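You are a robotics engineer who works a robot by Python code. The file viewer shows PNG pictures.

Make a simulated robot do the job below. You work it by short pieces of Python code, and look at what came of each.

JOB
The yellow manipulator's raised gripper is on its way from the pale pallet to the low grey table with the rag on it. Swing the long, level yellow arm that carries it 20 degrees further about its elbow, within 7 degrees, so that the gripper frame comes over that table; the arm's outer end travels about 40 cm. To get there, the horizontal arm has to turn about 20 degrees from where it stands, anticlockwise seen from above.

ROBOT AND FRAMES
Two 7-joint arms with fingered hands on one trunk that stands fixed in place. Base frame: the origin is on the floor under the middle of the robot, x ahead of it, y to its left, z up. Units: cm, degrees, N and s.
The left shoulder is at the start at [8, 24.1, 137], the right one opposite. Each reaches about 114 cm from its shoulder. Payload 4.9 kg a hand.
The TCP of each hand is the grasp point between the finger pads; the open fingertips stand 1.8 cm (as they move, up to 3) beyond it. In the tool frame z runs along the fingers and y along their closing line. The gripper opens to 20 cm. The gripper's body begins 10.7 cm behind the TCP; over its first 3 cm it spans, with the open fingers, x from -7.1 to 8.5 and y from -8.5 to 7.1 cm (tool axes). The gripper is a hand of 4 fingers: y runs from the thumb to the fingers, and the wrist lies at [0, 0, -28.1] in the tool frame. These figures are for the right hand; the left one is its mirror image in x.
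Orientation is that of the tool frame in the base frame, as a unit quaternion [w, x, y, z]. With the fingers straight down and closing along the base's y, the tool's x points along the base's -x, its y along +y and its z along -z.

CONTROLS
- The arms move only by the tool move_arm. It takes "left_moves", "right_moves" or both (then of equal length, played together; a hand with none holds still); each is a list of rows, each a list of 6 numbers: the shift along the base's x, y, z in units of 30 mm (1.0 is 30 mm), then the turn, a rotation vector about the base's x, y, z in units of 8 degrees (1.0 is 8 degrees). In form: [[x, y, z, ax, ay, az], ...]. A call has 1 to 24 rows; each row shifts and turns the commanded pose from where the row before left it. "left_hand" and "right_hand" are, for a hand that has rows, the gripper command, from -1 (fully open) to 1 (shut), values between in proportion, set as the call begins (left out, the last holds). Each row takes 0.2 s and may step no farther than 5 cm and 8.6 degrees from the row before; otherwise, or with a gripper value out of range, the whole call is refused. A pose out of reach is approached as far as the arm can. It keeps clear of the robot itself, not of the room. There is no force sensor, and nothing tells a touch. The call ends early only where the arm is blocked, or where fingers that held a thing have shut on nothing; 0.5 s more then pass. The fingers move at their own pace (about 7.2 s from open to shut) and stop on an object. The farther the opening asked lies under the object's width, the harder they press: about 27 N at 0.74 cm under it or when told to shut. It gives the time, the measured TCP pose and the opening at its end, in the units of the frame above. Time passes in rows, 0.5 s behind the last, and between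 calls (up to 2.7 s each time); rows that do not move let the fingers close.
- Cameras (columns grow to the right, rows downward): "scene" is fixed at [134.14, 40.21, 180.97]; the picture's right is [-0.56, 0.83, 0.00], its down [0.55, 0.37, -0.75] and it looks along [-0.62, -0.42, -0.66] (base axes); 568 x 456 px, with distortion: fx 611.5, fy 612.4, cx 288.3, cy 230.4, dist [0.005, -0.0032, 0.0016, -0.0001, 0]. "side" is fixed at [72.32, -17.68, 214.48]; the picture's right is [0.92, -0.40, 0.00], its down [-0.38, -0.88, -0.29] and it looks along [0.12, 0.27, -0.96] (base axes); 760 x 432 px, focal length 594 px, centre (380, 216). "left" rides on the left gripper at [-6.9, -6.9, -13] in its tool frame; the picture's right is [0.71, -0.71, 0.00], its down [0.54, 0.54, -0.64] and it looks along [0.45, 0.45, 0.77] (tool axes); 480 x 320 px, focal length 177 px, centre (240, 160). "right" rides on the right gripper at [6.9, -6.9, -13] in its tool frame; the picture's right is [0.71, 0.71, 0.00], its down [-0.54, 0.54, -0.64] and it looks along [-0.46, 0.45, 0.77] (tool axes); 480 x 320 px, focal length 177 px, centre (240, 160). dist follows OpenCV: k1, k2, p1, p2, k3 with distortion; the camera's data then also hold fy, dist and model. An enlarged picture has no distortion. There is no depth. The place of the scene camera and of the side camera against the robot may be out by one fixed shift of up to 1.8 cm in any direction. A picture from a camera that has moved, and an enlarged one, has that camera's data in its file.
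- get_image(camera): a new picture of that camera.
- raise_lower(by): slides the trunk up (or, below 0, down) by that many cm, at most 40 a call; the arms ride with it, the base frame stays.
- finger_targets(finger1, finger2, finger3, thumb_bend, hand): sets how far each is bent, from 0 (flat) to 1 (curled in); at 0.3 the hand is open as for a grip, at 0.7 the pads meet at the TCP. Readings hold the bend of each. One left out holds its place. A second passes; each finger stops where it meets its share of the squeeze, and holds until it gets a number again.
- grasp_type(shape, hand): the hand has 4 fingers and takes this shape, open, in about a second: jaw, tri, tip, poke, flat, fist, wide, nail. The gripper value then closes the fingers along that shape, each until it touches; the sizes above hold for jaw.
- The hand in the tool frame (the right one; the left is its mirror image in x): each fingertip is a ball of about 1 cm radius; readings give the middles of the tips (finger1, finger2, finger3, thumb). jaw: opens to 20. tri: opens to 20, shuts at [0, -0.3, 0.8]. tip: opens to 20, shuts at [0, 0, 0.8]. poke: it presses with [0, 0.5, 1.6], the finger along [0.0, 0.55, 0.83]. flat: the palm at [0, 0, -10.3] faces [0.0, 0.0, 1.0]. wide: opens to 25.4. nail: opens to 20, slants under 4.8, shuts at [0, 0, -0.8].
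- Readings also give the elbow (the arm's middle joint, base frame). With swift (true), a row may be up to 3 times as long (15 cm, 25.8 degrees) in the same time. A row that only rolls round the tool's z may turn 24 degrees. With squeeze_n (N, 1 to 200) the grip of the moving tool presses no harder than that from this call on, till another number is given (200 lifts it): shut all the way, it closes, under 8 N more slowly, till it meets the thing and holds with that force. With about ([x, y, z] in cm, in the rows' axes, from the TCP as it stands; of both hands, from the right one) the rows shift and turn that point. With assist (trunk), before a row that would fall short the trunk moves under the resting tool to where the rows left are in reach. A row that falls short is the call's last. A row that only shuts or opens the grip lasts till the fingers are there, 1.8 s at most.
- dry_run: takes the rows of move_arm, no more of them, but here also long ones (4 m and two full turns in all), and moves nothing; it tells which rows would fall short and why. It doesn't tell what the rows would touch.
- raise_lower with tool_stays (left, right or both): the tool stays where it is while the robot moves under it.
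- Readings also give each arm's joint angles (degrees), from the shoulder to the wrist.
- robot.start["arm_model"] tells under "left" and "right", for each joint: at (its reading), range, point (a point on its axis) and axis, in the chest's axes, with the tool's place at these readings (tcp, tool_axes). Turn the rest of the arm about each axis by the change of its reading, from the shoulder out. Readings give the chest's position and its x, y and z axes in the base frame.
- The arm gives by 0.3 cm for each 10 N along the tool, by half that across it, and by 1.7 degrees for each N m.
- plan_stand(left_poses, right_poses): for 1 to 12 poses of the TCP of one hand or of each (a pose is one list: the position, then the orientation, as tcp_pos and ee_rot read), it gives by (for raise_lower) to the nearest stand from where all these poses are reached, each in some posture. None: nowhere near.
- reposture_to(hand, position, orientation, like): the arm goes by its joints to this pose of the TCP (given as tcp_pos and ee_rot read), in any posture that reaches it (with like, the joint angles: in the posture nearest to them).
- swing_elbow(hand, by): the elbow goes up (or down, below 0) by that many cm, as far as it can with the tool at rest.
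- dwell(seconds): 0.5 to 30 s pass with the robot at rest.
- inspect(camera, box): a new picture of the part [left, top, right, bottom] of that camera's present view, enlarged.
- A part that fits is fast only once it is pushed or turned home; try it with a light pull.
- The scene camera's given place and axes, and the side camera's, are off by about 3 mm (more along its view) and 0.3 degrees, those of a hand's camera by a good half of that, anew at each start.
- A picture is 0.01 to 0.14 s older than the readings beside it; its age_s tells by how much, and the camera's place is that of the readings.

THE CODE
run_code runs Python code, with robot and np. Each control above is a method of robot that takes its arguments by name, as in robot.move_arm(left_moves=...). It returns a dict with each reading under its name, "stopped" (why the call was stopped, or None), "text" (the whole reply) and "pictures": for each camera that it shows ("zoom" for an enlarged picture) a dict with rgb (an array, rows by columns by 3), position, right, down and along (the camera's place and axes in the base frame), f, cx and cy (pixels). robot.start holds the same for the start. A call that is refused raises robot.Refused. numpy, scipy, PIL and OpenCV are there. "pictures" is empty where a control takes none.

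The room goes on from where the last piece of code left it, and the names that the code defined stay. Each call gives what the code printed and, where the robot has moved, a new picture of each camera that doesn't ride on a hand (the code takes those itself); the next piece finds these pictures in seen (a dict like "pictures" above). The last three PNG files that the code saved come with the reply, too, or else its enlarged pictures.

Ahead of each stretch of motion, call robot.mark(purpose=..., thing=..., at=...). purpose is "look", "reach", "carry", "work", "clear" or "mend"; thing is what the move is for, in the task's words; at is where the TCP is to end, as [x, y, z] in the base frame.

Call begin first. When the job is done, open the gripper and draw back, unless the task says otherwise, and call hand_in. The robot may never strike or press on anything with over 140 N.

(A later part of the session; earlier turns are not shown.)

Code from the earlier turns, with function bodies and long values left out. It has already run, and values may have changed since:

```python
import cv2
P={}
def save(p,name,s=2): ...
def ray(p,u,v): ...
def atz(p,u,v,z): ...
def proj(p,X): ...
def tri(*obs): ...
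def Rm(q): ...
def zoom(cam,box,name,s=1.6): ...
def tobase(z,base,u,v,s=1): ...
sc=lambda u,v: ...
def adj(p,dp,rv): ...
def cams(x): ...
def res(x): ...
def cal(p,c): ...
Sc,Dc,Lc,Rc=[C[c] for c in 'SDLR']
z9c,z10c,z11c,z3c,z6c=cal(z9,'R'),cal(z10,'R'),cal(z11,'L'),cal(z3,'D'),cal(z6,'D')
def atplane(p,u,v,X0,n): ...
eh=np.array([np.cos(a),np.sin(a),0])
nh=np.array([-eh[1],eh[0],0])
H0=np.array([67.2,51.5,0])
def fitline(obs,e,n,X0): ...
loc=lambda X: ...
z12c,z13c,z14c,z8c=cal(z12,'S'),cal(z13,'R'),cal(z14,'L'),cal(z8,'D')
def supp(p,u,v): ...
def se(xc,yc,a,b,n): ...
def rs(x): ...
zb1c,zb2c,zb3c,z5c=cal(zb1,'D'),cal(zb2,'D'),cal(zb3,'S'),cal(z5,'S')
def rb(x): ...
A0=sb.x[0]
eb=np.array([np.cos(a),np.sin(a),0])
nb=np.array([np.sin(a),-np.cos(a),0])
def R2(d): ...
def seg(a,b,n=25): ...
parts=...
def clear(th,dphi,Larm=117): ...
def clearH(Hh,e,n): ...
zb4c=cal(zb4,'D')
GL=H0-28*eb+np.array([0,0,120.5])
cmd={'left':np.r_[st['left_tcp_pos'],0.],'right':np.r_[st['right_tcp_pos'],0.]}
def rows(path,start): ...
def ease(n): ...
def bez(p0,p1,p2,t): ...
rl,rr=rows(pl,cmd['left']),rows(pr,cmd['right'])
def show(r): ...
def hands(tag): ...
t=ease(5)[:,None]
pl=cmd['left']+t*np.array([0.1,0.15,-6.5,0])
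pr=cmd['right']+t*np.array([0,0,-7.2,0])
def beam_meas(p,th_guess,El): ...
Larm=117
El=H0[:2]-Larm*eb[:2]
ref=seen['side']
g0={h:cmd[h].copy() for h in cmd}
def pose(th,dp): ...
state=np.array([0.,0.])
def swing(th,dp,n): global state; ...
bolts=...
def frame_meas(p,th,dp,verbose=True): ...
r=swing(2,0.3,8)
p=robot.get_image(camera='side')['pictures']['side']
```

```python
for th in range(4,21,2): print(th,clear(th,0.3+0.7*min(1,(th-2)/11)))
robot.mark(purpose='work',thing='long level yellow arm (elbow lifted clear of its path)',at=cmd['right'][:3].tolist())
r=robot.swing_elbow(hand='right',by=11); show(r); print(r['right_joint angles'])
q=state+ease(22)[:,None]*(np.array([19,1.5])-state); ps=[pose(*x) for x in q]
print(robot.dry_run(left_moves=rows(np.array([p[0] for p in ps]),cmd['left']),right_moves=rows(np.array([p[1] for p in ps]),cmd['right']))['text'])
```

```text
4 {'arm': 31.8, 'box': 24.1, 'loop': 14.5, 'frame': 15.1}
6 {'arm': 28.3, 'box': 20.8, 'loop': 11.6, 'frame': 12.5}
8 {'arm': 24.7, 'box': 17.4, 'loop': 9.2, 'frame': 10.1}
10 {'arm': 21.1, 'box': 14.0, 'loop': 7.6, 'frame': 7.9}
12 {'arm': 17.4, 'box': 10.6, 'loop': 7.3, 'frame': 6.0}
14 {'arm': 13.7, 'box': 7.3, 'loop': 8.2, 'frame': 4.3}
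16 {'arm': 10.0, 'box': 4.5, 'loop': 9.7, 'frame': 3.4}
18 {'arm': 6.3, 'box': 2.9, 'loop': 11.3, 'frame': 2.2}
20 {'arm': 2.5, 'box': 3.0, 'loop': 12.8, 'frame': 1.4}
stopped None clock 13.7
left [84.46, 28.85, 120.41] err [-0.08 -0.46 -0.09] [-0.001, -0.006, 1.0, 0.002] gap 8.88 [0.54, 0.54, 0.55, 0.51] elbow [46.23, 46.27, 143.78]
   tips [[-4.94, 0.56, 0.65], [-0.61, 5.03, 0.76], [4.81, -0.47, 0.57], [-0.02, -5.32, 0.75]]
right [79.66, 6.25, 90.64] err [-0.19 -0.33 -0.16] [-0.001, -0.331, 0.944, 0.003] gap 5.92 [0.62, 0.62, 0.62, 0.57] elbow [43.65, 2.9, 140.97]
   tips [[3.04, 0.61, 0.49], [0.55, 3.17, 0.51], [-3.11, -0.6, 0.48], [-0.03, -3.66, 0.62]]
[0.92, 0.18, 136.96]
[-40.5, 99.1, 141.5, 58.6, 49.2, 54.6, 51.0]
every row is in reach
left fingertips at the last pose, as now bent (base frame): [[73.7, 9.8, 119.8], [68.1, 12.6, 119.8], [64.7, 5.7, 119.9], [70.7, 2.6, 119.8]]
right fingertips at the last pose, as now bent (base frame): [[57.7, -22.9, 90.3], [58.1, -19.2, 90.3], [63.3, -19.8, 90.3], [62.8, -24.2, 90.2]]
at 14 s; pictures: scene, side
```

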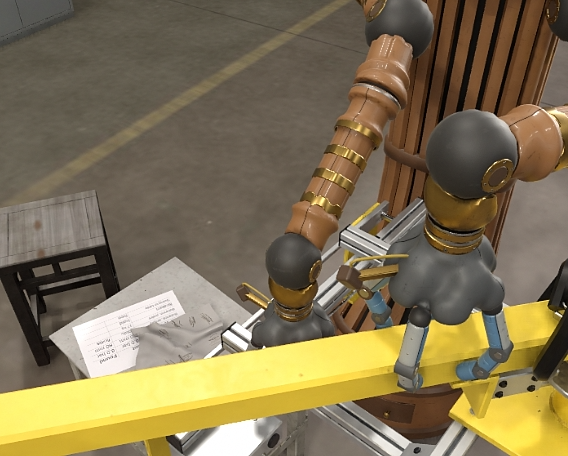

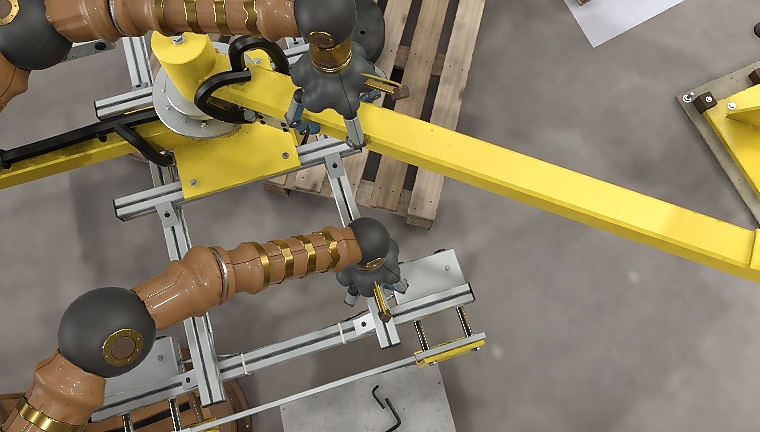

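```python
Xb=atplane(z13c,775/3,30/3,H0+60*nh,nh); print('clamp plate bottom',loc(Xb))
if Xb[2]>55:
    robot.mark(purpose='work',thing='swing the long level yellow arm about its elbow, guiding the gripper frame',at=pose(18,1)[0][:3].tolist())
    r=swing(13,1.5,22)
    p=robot.get_image(camera='side')['pictures']['side']; print(beam_meas(p,13,El)); frame_meas(p,13,1.5)
    h4=hands(4)
```

```text
clamp plate bottom [40.06 60.   55.89]
stopped None clock 18.6
left [73.74, 15.65, 120.32] err [-0.14 -0.33 -0.18] [-0.002, -0.101, 0.995, 0.0] gap 8.94 [0.54, 0.54, 0.55, 0.51] elbow [45.98, 46.69, 145.09]
   tips [[-4.94, 0.56, 0.65], [-0.64, 5.07, 0.57], [4.81, -0.47, 0.57], [-0.02, -5.32, 0.75]]
right [66.65, -10.69, 90.74] err [-0.11 -0.06 -0.06] [0.0, -0.342, 0.94, 0.005] gap 5.92 [0.62, 0.62, 0.62, 0.57] elbow [38.78, 8.0, 144.44]
   tips [[3.04, 0.61, 0.49], [0.49, 3.16, 0.61], [-3.11, -0.6, 0.48], [-0.03, -3.66, 0.62]]
[0.95, 0.15, 137.05]
(np.float64(12.4), np.float64(-0.9), 52)
bb1 0.37 moved [-18.1  -22.82] vs plan [-1.6 -1.9]
bb2 0.86 moved [-16.37 -19.64] vs plan [0.02 0.32]
cb3 0.47 moved [-16.79 -22.06] vs plan [-1.12 -2.23]
cb4 0.45 moved [-15.64 -19.2 ] vs plan [0.   0.37]
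pb1 0.43 moved [-17.87 -22.14] vs plan [-1.3  -1.43]
pb2 0.66 moved [-16.45 -19.76] vs plan [0.07 0.44]
at 19 s; pictures: scene, side, left4.png, right4.png
```

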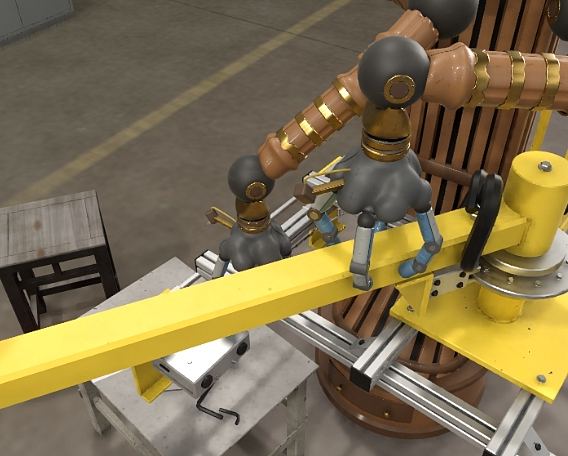

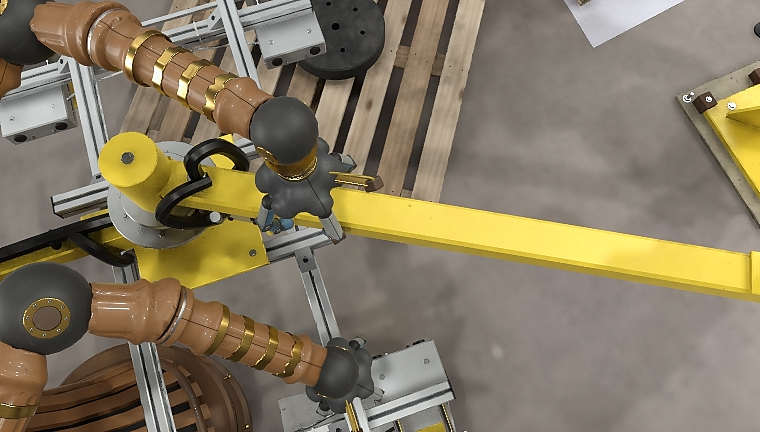

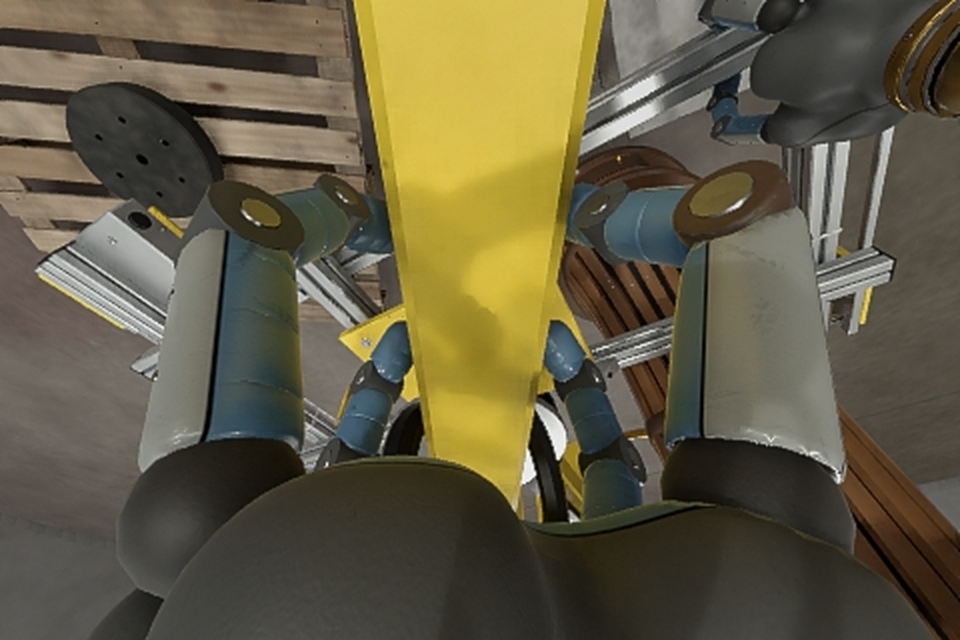

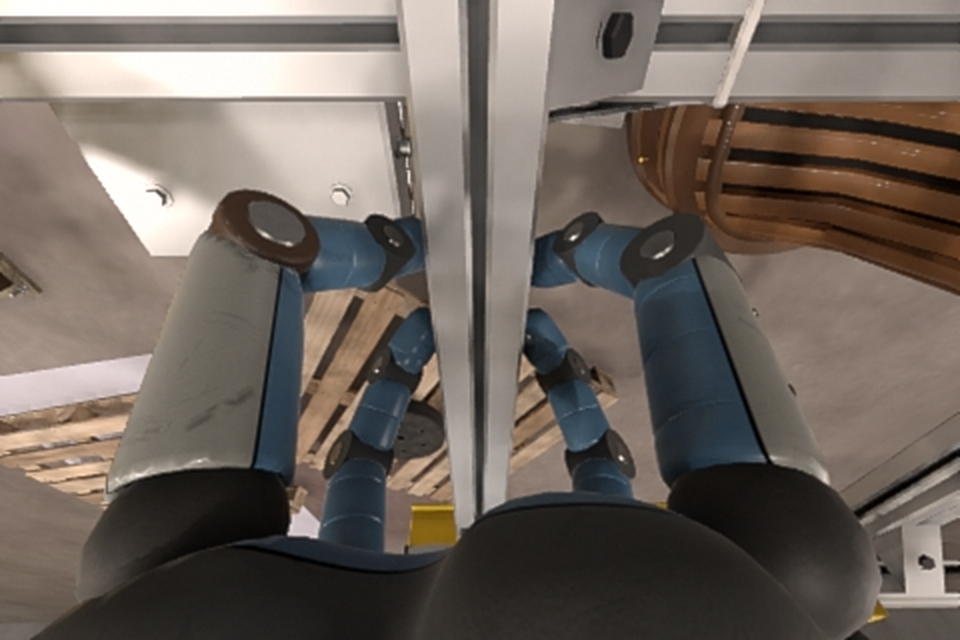

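```python
y1=zoom('scene',[450,0,568,200],'y1.png',2.4)
y2=zoom('side',[0,130,340,330],'y2.png',2)
y3=zoom('side',[250,300,490,432],'y3.png',2)
```

```text
at 19 s; pictures: y1.png, y2.png, y3.png
```

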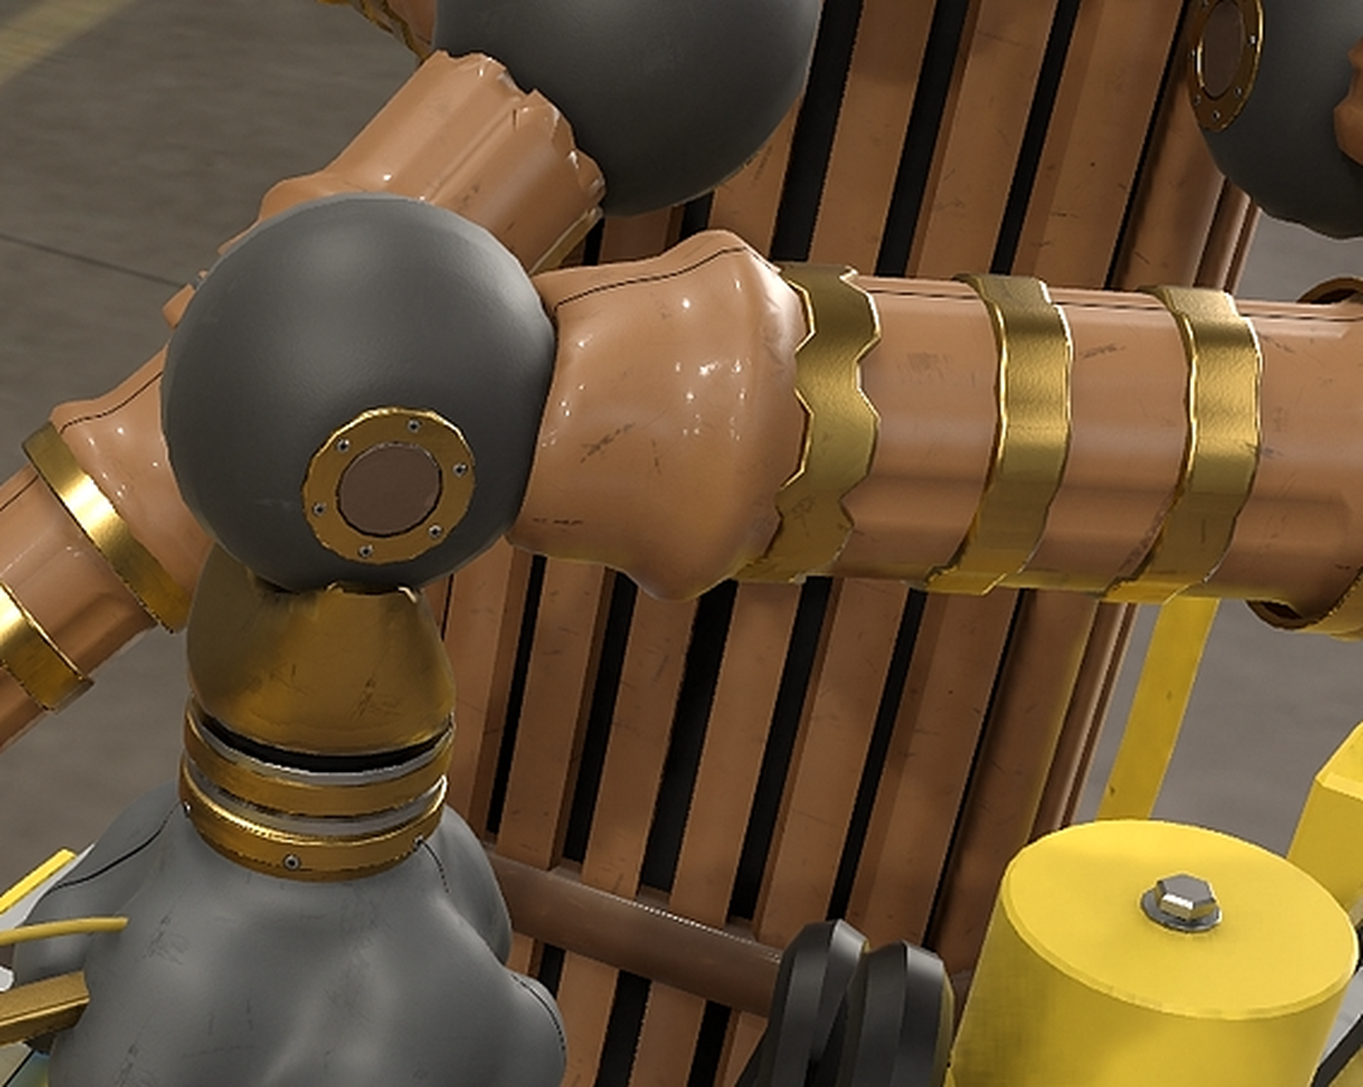

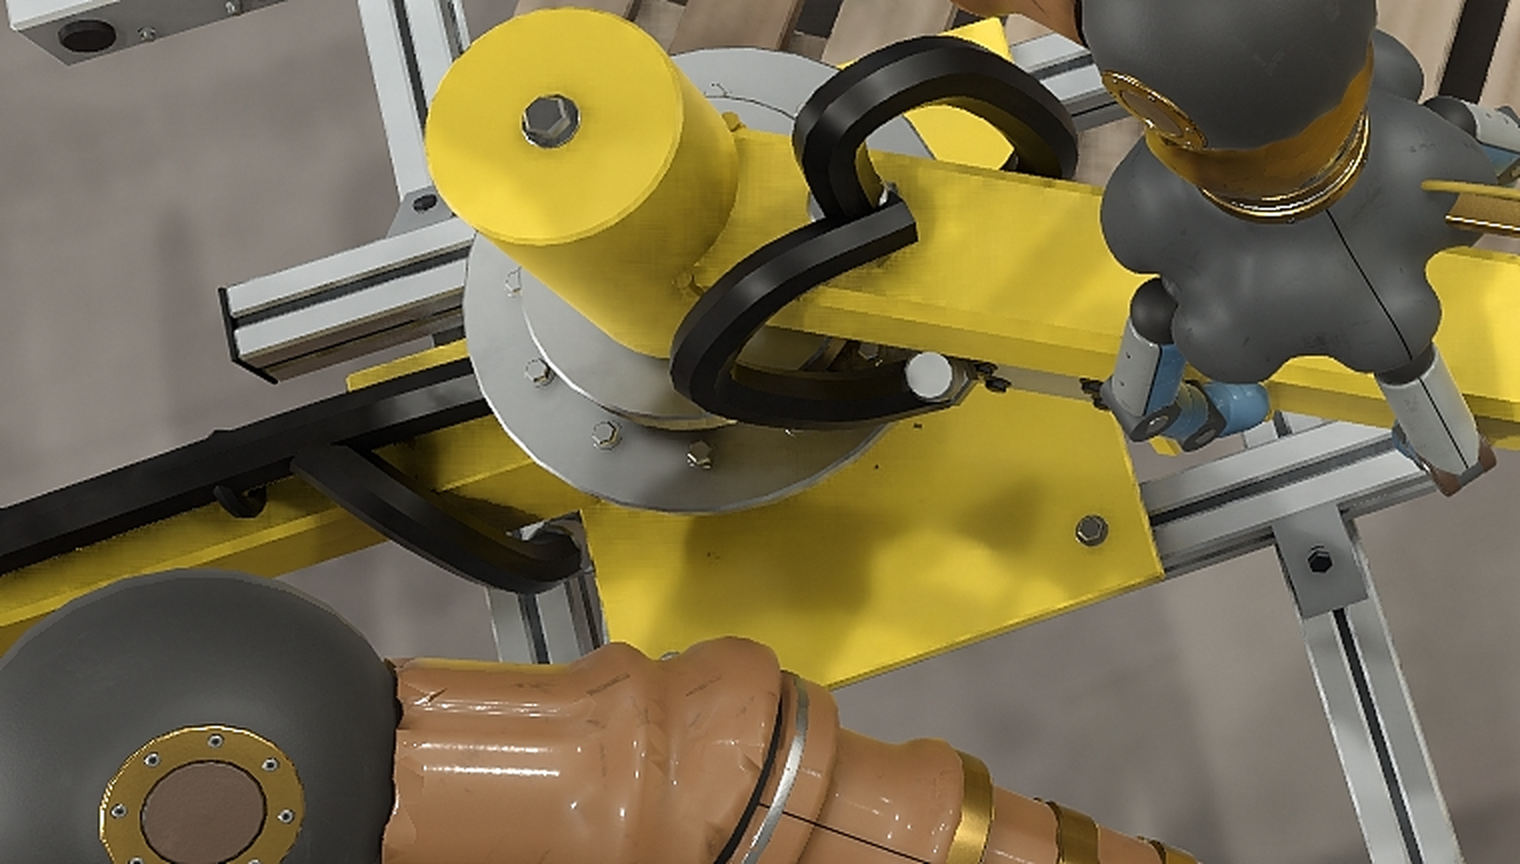

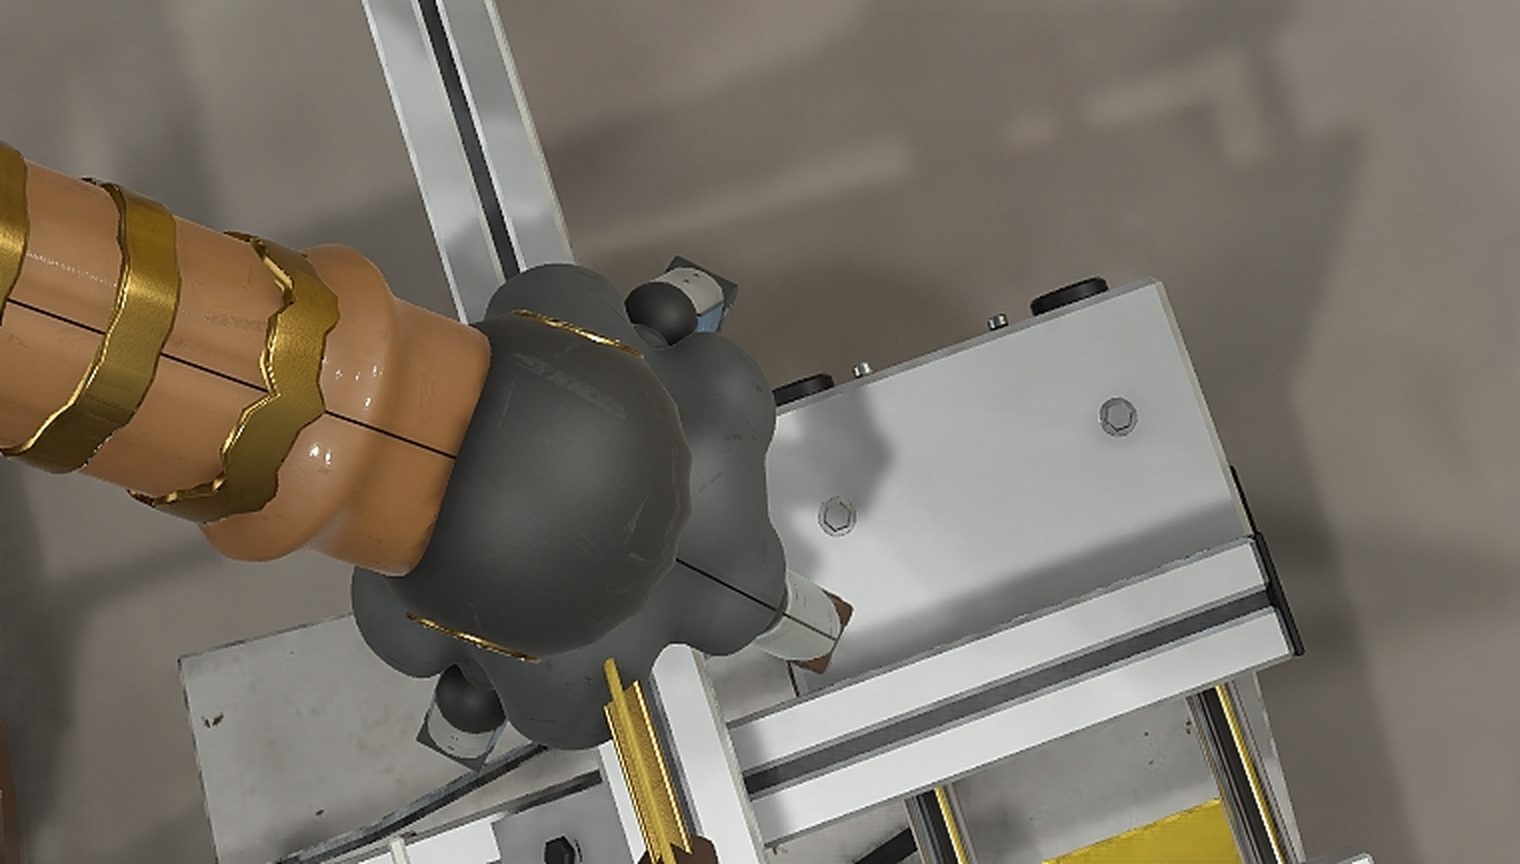

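```python
y1c,y2c,y3c=cal(y1,'S'),cal(y2,'D'),cal(y3,'D')
print('head',tri((y1c,1186/2.4,888/2.4),(y2c,547/2,117/2)))
REF={'head':(atz(z3c,292/2,100/2,128.6)),'bb2':atz(zb1c,488/2,720/2,94.3),'pb2':atz(zb1c,134/2,642/2,97.6),'cb3':atz(zb4c,855/2,215/2,84.2),'cb4':atz(zb4c,1220/2,101/2,84.2)}
def fitframe(obs):
    A=np.array([REF[k][:2] for k in obs]); B=np.array([atz(p,u,v,REF[k][2])[:2] for k,(p,u,v) in obs.items()])
    a_,b_=A-A.mean(0),B-B.mean(0); d=np.degrees(np.arctan2((a_[:,0]*b_[:,1]-a_[:,1]*b_[:,0]).sum(),(a_*b_).sum()))
    Hm=B.mean(0)+R2(d)@(H0[:2]-A.mean(0)); print('resid',np.linalg.norm(a_@R2(d).T-b_,axis=1),'turn',d,'head',Hm,'travel',np.linalg.norm(Hm-H0[:2]),clearH(Hm,R2(d)@eh[:2],R2(d)@nh[:2])); return Hm,d
Hm,dm=fitframe({'head':(y2c,547/2,117/2),'bb2':(y2c,1320/2,561/2),'pb2':(y2c,1090/2,529/2),'cb3':(y3c,837/2,517/2),'cb4':(y3c,1118/2,417/2)})
print('L from chord',np.linalg.norm(Hm-H0[:2])/(2*np.sin(np.radians(12.39/2))),'chord dir',np.degrees(np.arctan2(*(Hm-H0[:2])[::-1]))%360-90-A0)
def back(p,Hm,d):
    M=np.eye(3); M[:2,:2]=R2(-d); q=dict(p); q['position']=M@(p['position']-np.r_[Hm,0])+H0
    for k in ['right','down','along']: q[k]=M@p[k]
    return q
y1b=back(y1c,Hm,dm)
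X=tri((y1b,1316/2.4,780/2.4),(z11c,760/3,380/3)); print('box front top corner',X,loc(X[0]))
o1,d1=ray(y1b,1160/2.4,710/2.4); o2,d2=ray(z11c,975/3,230/3)
tq=np.linalg.solve(np.c_[d1[:2],-d2[:2]],(o2-o1)[:2]); print('loop upright',loc(o1+tq[0]*d1),loc(o2+tq[1]*d2))
```

```text
head (array([ 50.2,  31.5, 128.5]), [0.04, 0.04])
resid [0.04 0.07 0.05 0.04 0.04] turn 1.4256098447886798 head [50.38 31.45] travel 26.17285543353516 {'arm': 15.5, 'box': 8.8, 'loop': 7.4, 'frame': 5.4}
L from chord 121.26876571291933 chord dir 6.036067154762151
box front top corner (array([-1.3, 49.4, 93.7]), [0.19, 0.19]) [67.77 10.2  93.7 ]
loop upright [77.21 20.33 88.87] [77.21 20.33 83.18]
at 19 s; pictures: none, as the robot has not moved
```

```python
Larm=121.3; El2=H0[:2]-Larm*eb[:2]; print(El2, beam_meas(p,12.4,El2))
parts['box']=np.r_[seg([67.3,0],[67.3,10.6]),seg([67.3,10.6],[75,10.6])]
def clearB(th,dp):
    Hh=El2+R2(th)@(H0[:2]-El2); e=R2(dp)@eh[:2]; n=R2(dp)@nh[:2]; out={}
    for k,q in parts.items():
        W=Hh+q[:,:1]*e+q[:,1:]*n; d=np.abs(W-[-11.2,0.15])-[10,17.7]
        out[k]=round(float((np.linalg.norm(np.maximum(d,0),axis=1)+np.minimum(d.max(1),0)).min()),1)
    return out
for th in [14,15,16,17,18,19]:
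    for dp in [-0.5,0,0.5,1,1.5,2]: print(th,dp,list(clear(th,dp,Larm).values()),list(clearB(th,dp).values()))
```

```text
[151.43 -35.79] (np.float64(12.41), np.float64(0.02), 52)
14 -0.5 [14.2, 8.6, 9.4, 2.4] [14.2, 8.7, 8.6, 1.8]
14 0 [13.8, 8.0, 9.2, 2.9] [13.8, 8.1, 8.5, 2.3]
14 0.5 [13.3, 7.4, 8.9, 3.3] [13.4, 7.5, 8.3, 2.7]
14 1 [12.8, 6.8, 8.6, 3.8] [13.0, 6.9, 8.2, 3.2]
14 1.5 [12.4, 6.2, 8.4, 4.3] [12.5, 6.3, 8.0, 3.6]
14 2 [11.9, 5.7, 8.2, 4.8] [12.1, 5.7, 7.9, 4.1]
15 -0.5 [12.3, 7.2, 10.1, 1.9] [12.3, 6.9, 9.5, 1.0]
15 0 [11.8, 6.6, 9.9, 2.3] [11.9, 6.3, 9.4, 1.4]
15 0.5 [11.4, 6.1, 9.7, 2.8] [11.5, 5.7, 9.2, 1.8]
15 1 [10.9, 5.5, 9.5, 3.4] [11.0, 5.1, 9.1, 2.3]
15 1.5 [10.5, 5.0, 9.3, 3.9] [10.6, 4.5, 8.9, 2.7]
15 2 [10.0, 4.4, 9.1, 4.4] [10.2, 3.9, 8.8, 3.1]
16 -0.5 [10.4, 6.0, 10.9, 1.7] [10.3, 5.1, 10.3, 0.1]
16 0 [9.9, 5.5, 10.7, 2.3] [9.9, 4.5, 10.2, 0.5]
16 0.5 [9.5, 5.0, 10.5, 2.8] [9.5, 3.9, 10.1, 1.0]
16 1 [9.0, 4.5, 10.3, 3.2] [9.1, 3.3, 10.0, 1.6]
16 1.5 [8.6, 4.0, 10.2, 3.5] [8.7, 2.7, 9.8, 2.1]
16 2 [8.1, 3.5, 10.0, 3.9] [8.3, 2.1, 9.7, 2.7]
17 -0.5 [8.4, 5.1, 11.7, 1.3] [8.4, 3.6, 11.1, 0.7]
17 0 [8.0, 4.7, 11.5, 1.6] [8.0, 3.1, 11.0, 1.1]
17 0.5 [7.5, 4.2, 11.3, 2.0] [7.6, 2.5, 10.9, 1.6]
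17 1 [7.1, 3.8, 11.2, 2.3] [7.2, 2.1, 10.8, 1.9]
17 1.5 [6.6, 3.4, 11.0, 2.7] [6.8, 1.7, 10.7, 2.3]
17 2 [6.2, 3.0, 10.9, 3.0] [6.4, 1.4, 10.6, 2.7]
18 -0.5 [6.4, 4.6, 12.4, 0.5] [6.4, 2.9, 11.9, 0.0]
18 0 [6.0, 4.3, 12.3, 0.9] [6.0, 2.7, 11.8, 0.4]
18 0.5 [5.6, 4.0, 12.1, 1.2] [5.6, 2.5, 11.7, 0.7]
18 1 [5.1, 3.6, 12.0, 1.6] [5.3, 2.4, 11.6, 1.1]
18 1.5 [4.7, 3.4, 11.9, 2.0] [4.9, 2.3, 11.5, 1.5]
18 2 [4.2, 3.1, 11.7, 2.4] [4.5, 2.3, 11.5, 1.8]
19 -0.5 [4.4, 4.6, 13.2, -0.0] [4.4, 3.4, 12.6, -0.7]
19 0 [4.0, 4.3, 13.0, 0.4] [4.1, 3.4, 12.6, -0.3]
19 0.5 [3.6, 4.1, 12.9, 0.8] [3.7, 3.3, 12.5, 0.0]
19 1 [3.1, 3.9, 12.8, 1.2] [3.3, 3.2, 12.4, 0.4]
19 1.5 [2.7, 3.7, 12.7, 1.6] [2.9, 3.1, 12.3, 0.7]
19 2 [2.3, 3.5, 12.5, 2.1] [2.5, 3.1, 12.3, 1.1]
at 19 s; pictures: none, as the robot has not moved
```

```python
El=El2
ths=12.4+ease(16)*(18-12.4); dps=np.interp(ths,[12.4,16.8,18],[1.45,1.5,1.95])
ps=[pose(a,b) for a,b in zip(ths,dps)]; l0,r0=pose(12.4,1.45); print('offsets',cmd['left']-l0,cmd['right']-r0)
w=(1-ease(16))[:,None]; keep=np.array([1,1,1,0.])
pl=np.array([q[0] for q in ps])+(cmd['left']-l0)*(keep+w*(1-keep)); pr=np.array([q[1] for q in ps])+(cmd['right']-r0)*(keep+w*(1-keep))
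robot.mark(purpose='work',thing='swing the long level yellow arm about its elbow, guiding the gripper frame',at=pl[-1][:3].tolist())
r=robot.move_arm(left_moves=rows(pl,cmd['left']),right_moves=rows(pr,cmd['right']))
cmd['left'],cmd['right']=pl[-1],pr[-1]; show(r)
p=robot.get_image(camera='side')['pictures']['side']; print(beam_meas(p,18,El))
save(robot.get_image(camera='left')['pictures']['left'],'left5.png')
y4=zoom('side',[60,190,460,432],'y4.png',2)
y5=zoom('scene',[340,30,568,230],'y5.png',2)
```

```text
offsets [ 0.08 -0.06  0.    0.6 ] [-0.04 -0.3   0.    0.05]
stopped None clock 22.3
left [69.05, 7.88, 120.46] err [-0.15 -0.27 -0.04] [-0.002, -0.147, 0.989, 0.001] gap 8.89 [0.54, 0.54, 0.55, 0.51] elbow [47.78, 43.14, 145.5]
   tips [[-4.94, 0.56, 0.65], [-0.64, 5.07, 0.57], [4.81, -0.47, 0.57], [-0.02, -5.32, 0.75]]
right [60.83, -20.73, 90.68] err [-0.22 -0.07 -0.12] [0.001, -0.347, 0.938, 0.005] gap 5.92 [0.62, 0.62, 0.62, 0.57] elbow [41.55, 4.44, 146.1]
   tips [[3.04, 0.61, 0.49], [0.49, 3.16, 0.61], [-3.11, -0.6, 0.48], [-0.03, -3.66, 0.62]]
[0.86, 0.04, 137.13]
(np.float64(17.99), np.float64(0.03), 52)
at 22 s; pictures: scene, side, left5.png, y4.png, y5.png
```

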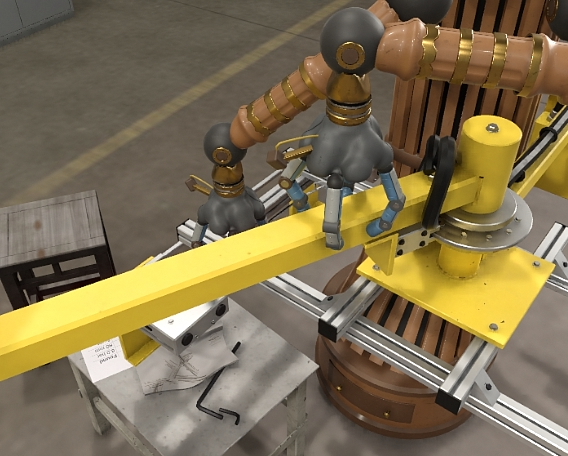

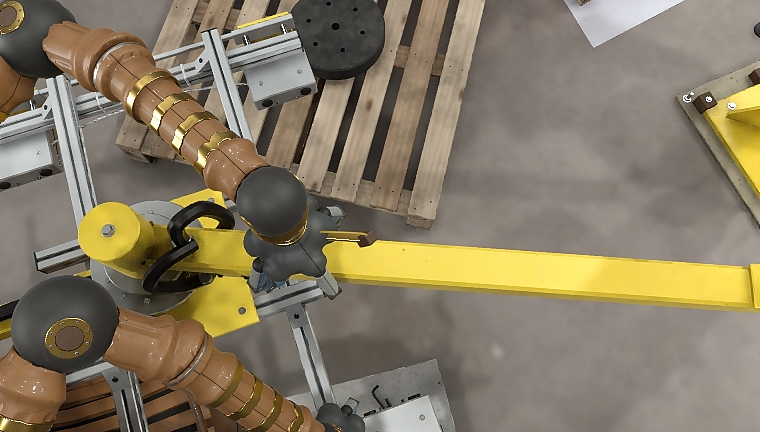

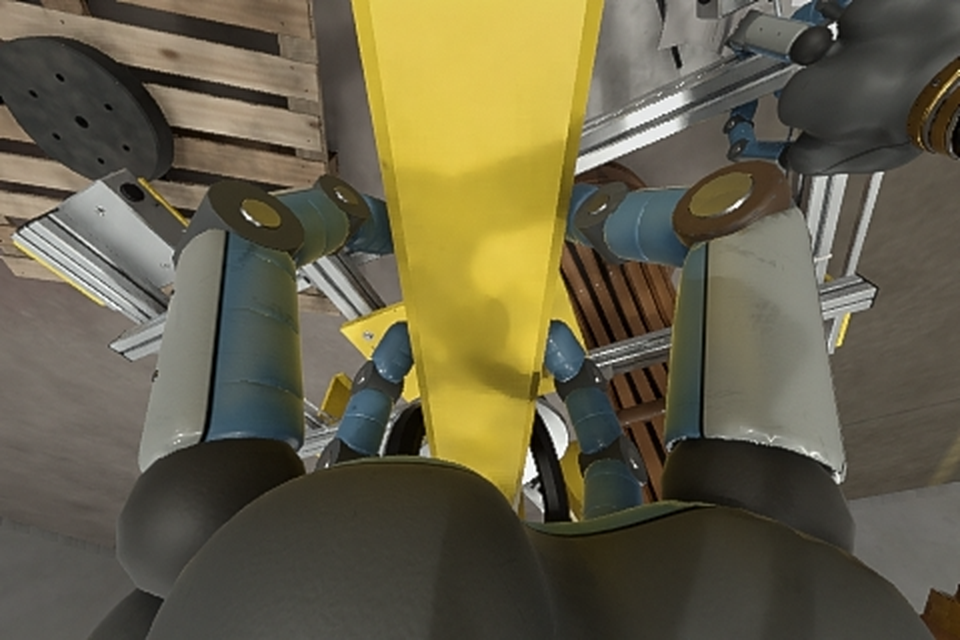

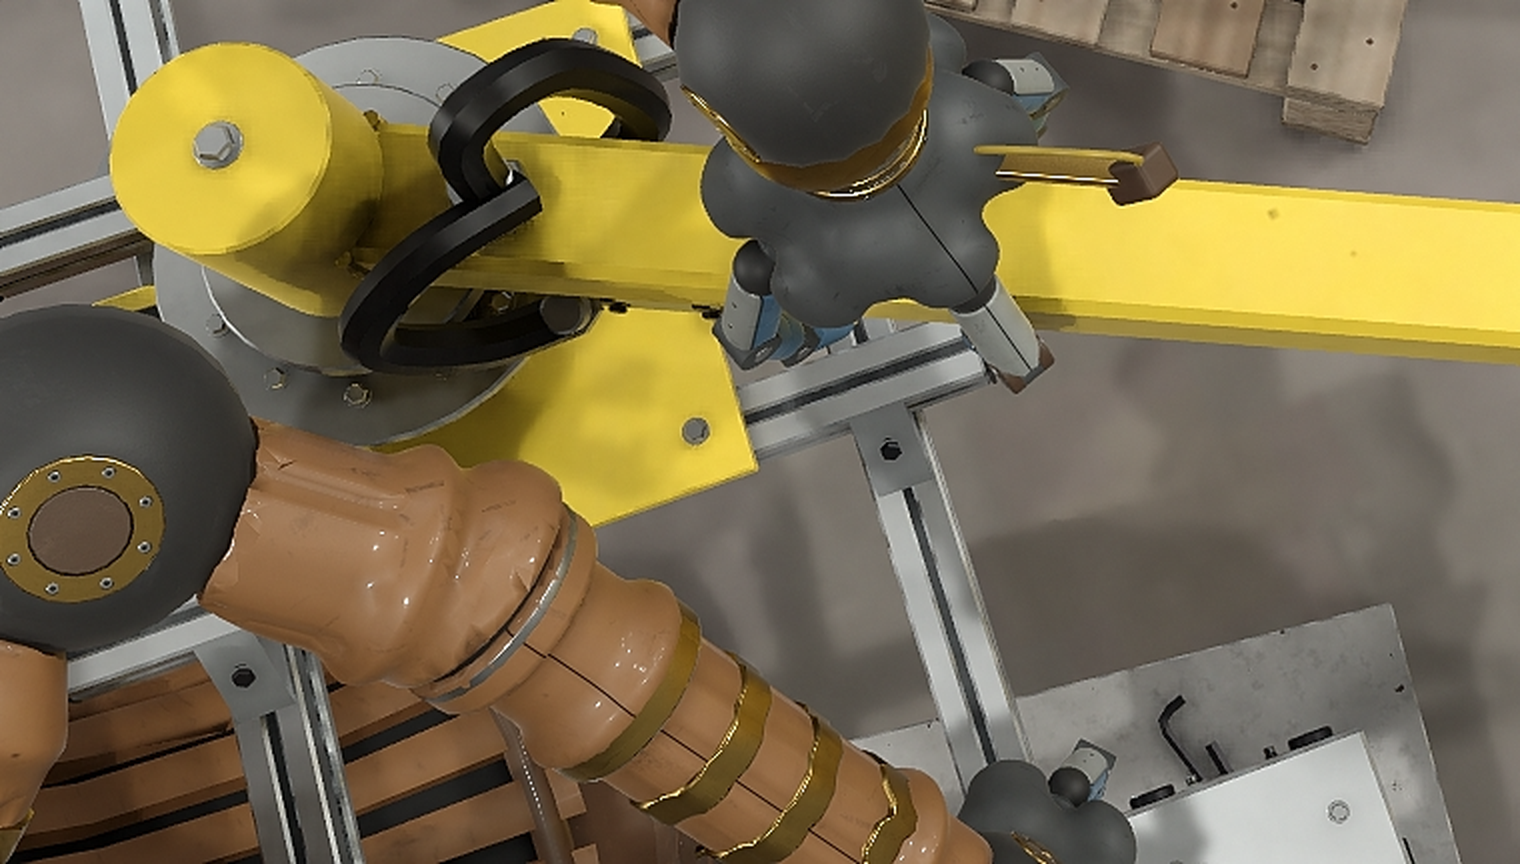

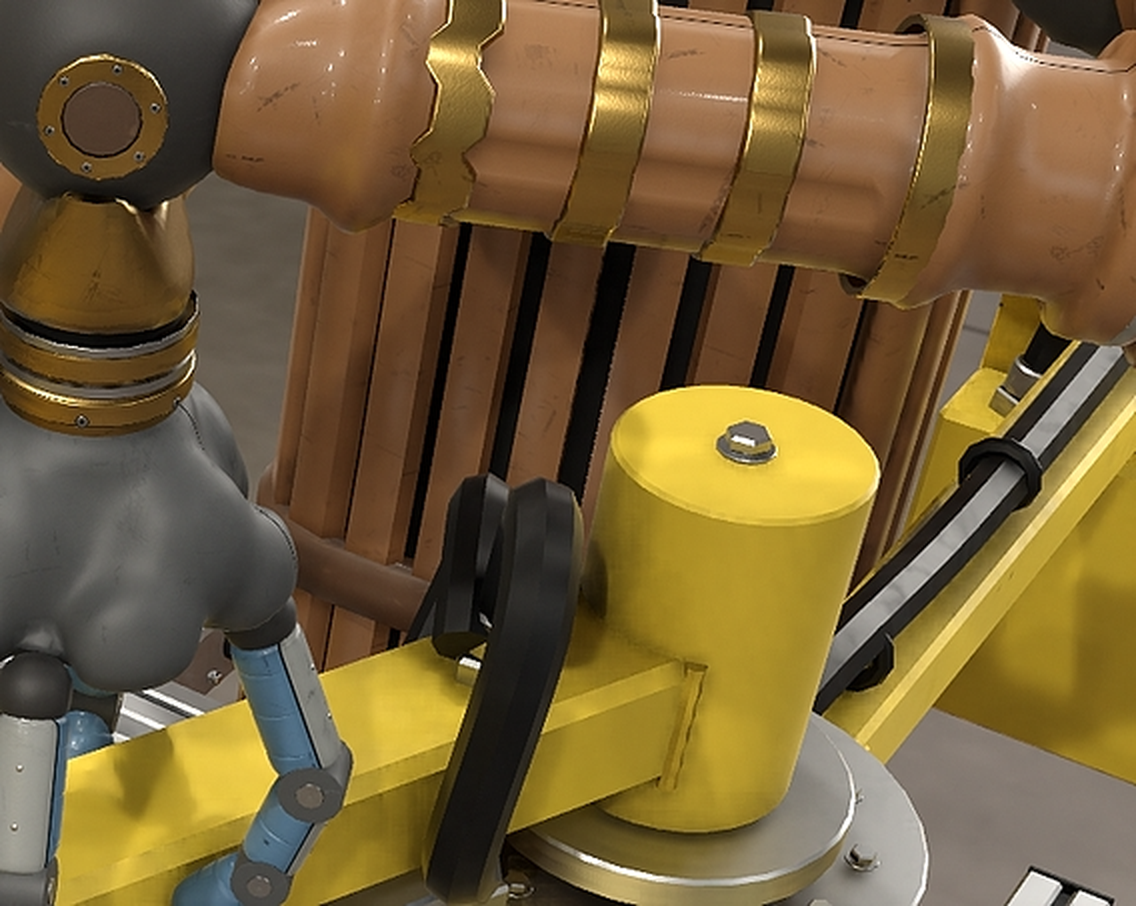

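```python
t=ease(14)
pl=bez(cmd['left'],cmd['left']+[0,0,12,0],cmd['left']+[0,5,20,0],t); pr=bez(cmd['right'],cmd['right']+[0,0,18,0],cmd['right']+[0,-10,28,0],t)
rl,rr=rows(pl,cmd['left']),rows(pr,cmd['right'])
d=robot.dry_run(left_moves=rl,right_moves=rr)['text']; print(d)
if d.startswith('every row'):
    robot.mark(purpose='clear',thing='long level yellow arm and gripper frame',at=pl[-1][:3].tolist())
    r=robot.move_arm(left_moves=[[0]*6],right_moves=[[0]*6],left_hand=-0.35,right_hand=-0.05); show(r)
    if r['left_finger_gap']>11.5 and r['right_finger_gap']>8.5:
        r=robot.move_arm(left_moves=rl,right_moves=rr,left_hand=-1,right_hand=-1)
        cmd['left'],cmd['right']=pl[-1],pr[-1]; show(r)
p=robot.get_image(camera='side')['pictures']['side']; print(beam_meas(p,18,El))
y6=zoom('side',[60,190,460,432],'y6.png',2)
```

```text
every row is in reach
left fingertips at the last pose, as now bent (base frame): [[73.7, 14.9, 139.8], [68.1, 17.9, 139.9], [64.6, 11.0, 139.9], [70.6, 7.8, 139.8]]
right fingertips at the last pose, as now bent (base frame): [[58.1, -32.3, 118.3], [58.4, -28.7, 118.2], [63.6, -29.2, 118.3], [63.3, -33.6, 118.2]]
stopped None clock 24.1
left [68.96, 7.82, 120.56] err [-0.24 -0.33  0.06] [-0.001, -0.146, 0.989, 0.001] gap 13.38 [0.43, 0.43, 0.43, 0.44] elbow [47.67, 43.7, 145.37]
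   tips [[-7.69, 0.0, 0.88], [0.05, 7.7, 0.75], [7.76, -0.01, 0.78], [0.04, -7.63, 0.82]]
right [60.88, -20.79, 90.84] err [-0.17 -0.13  0.04] [0.0, -0.343, 0.939, 0.001] gap 10.55 [0.49, 0.49, 0.49, 0.49] elbow [41.41, 4.47, 145.96]
   tips [[6.17, 0.0, 0.8], [0.04, 6.19, 0.86], [-6.21, 0.04, 0.8], [0.04, -6.24, 0.73]]
[0.69, 0.19, 137.1]
stopped None clock 27.2
left [69.02, 12.82, 140.61] err [-0.18 -0.33  0.11] [-0.002, -0.146, 0.989, 0.001] gap 20.01 [0.3, 0.3, 0.3, 0.3] elbow [44.09, 43.52, 155.28]
   tips [[-10.93, -0.04, 0.89], [0.01, 11.0, 0.82], [11.04, -0.02, 0.79], [-0.02, -10.87, 0.8]]
right [61.01, -30.97, 118.77] err [-0.04 -0.31 -0.03] [0.001, -0.344, 0.939, 0.001] gap 19.95 [0.3, 0.3, 0.3, 0.3] elbow [39.21, 4.24, 152.44]
   tips [[11.04, 0.02, 0.74], [0.02, 11.05, 0.93], [-11.01, 0.05, 0.81], [0.04, -10.93, 0.76]]
[0.67, 0.16, 137.1]
(np.float64(18.0), np.float64(0.04), 52)
at 27 s; pictures: scene, side, y6.png
```

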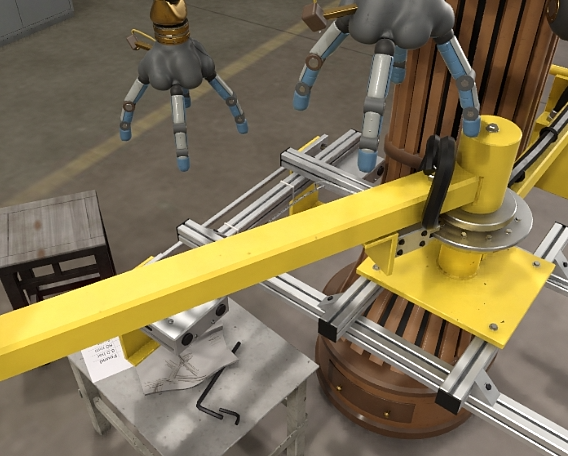

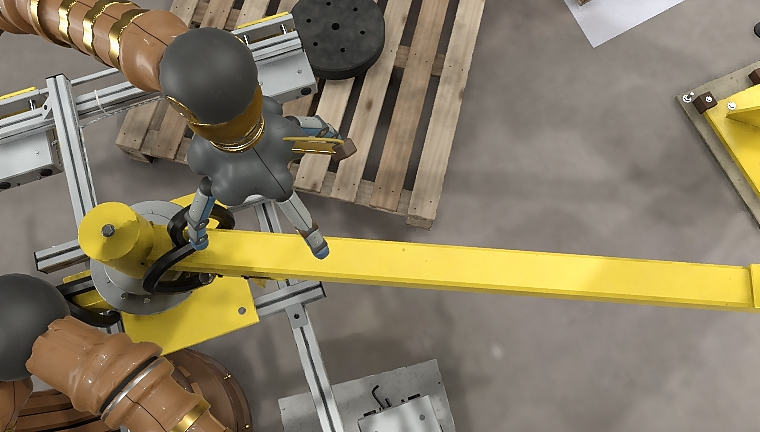

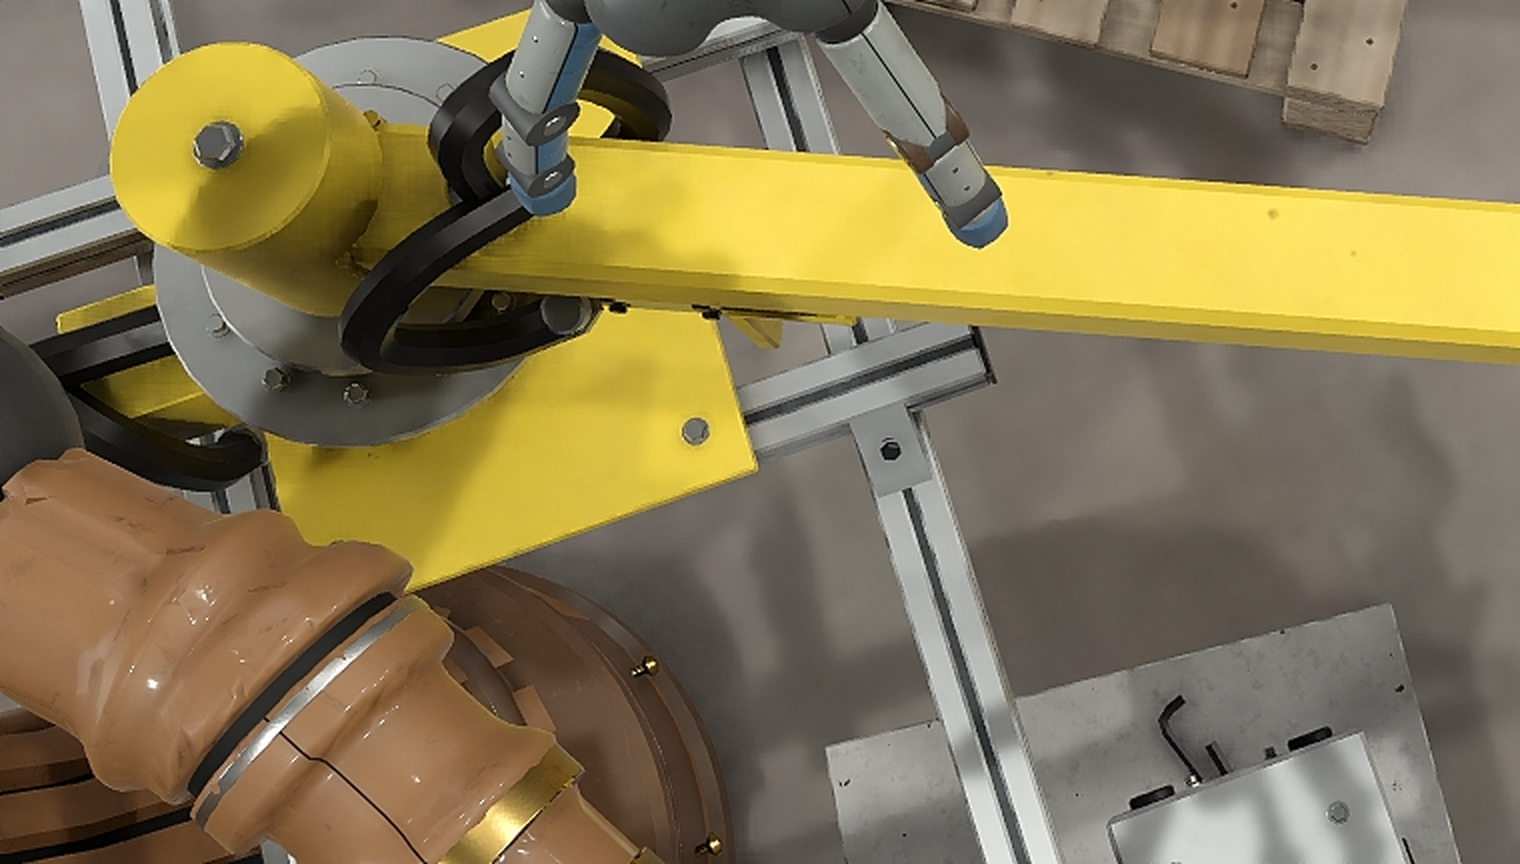

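```python
y6c=cal(y6,'D')
fitframe({'head':(y6c,213/2,143/2),'bb2':(y6c,890/2,450/2),'pb2':(y6c,695/2,431/2),'cb4':(y6c,1338/2,812/2)})
```

```text
resid [0.01 0.09 0.05 0.04] turn 1.9481263493811476 head [44.29 21.29] travel 37.90892367418273 {'arm': 4.4, 'box': 3.2, 'loop': 11.8, 'frame': 2.3}
at 27 s; pictures: none, as the robot has not moved
```

Request:
hand_in()

```text
Handed in.
```

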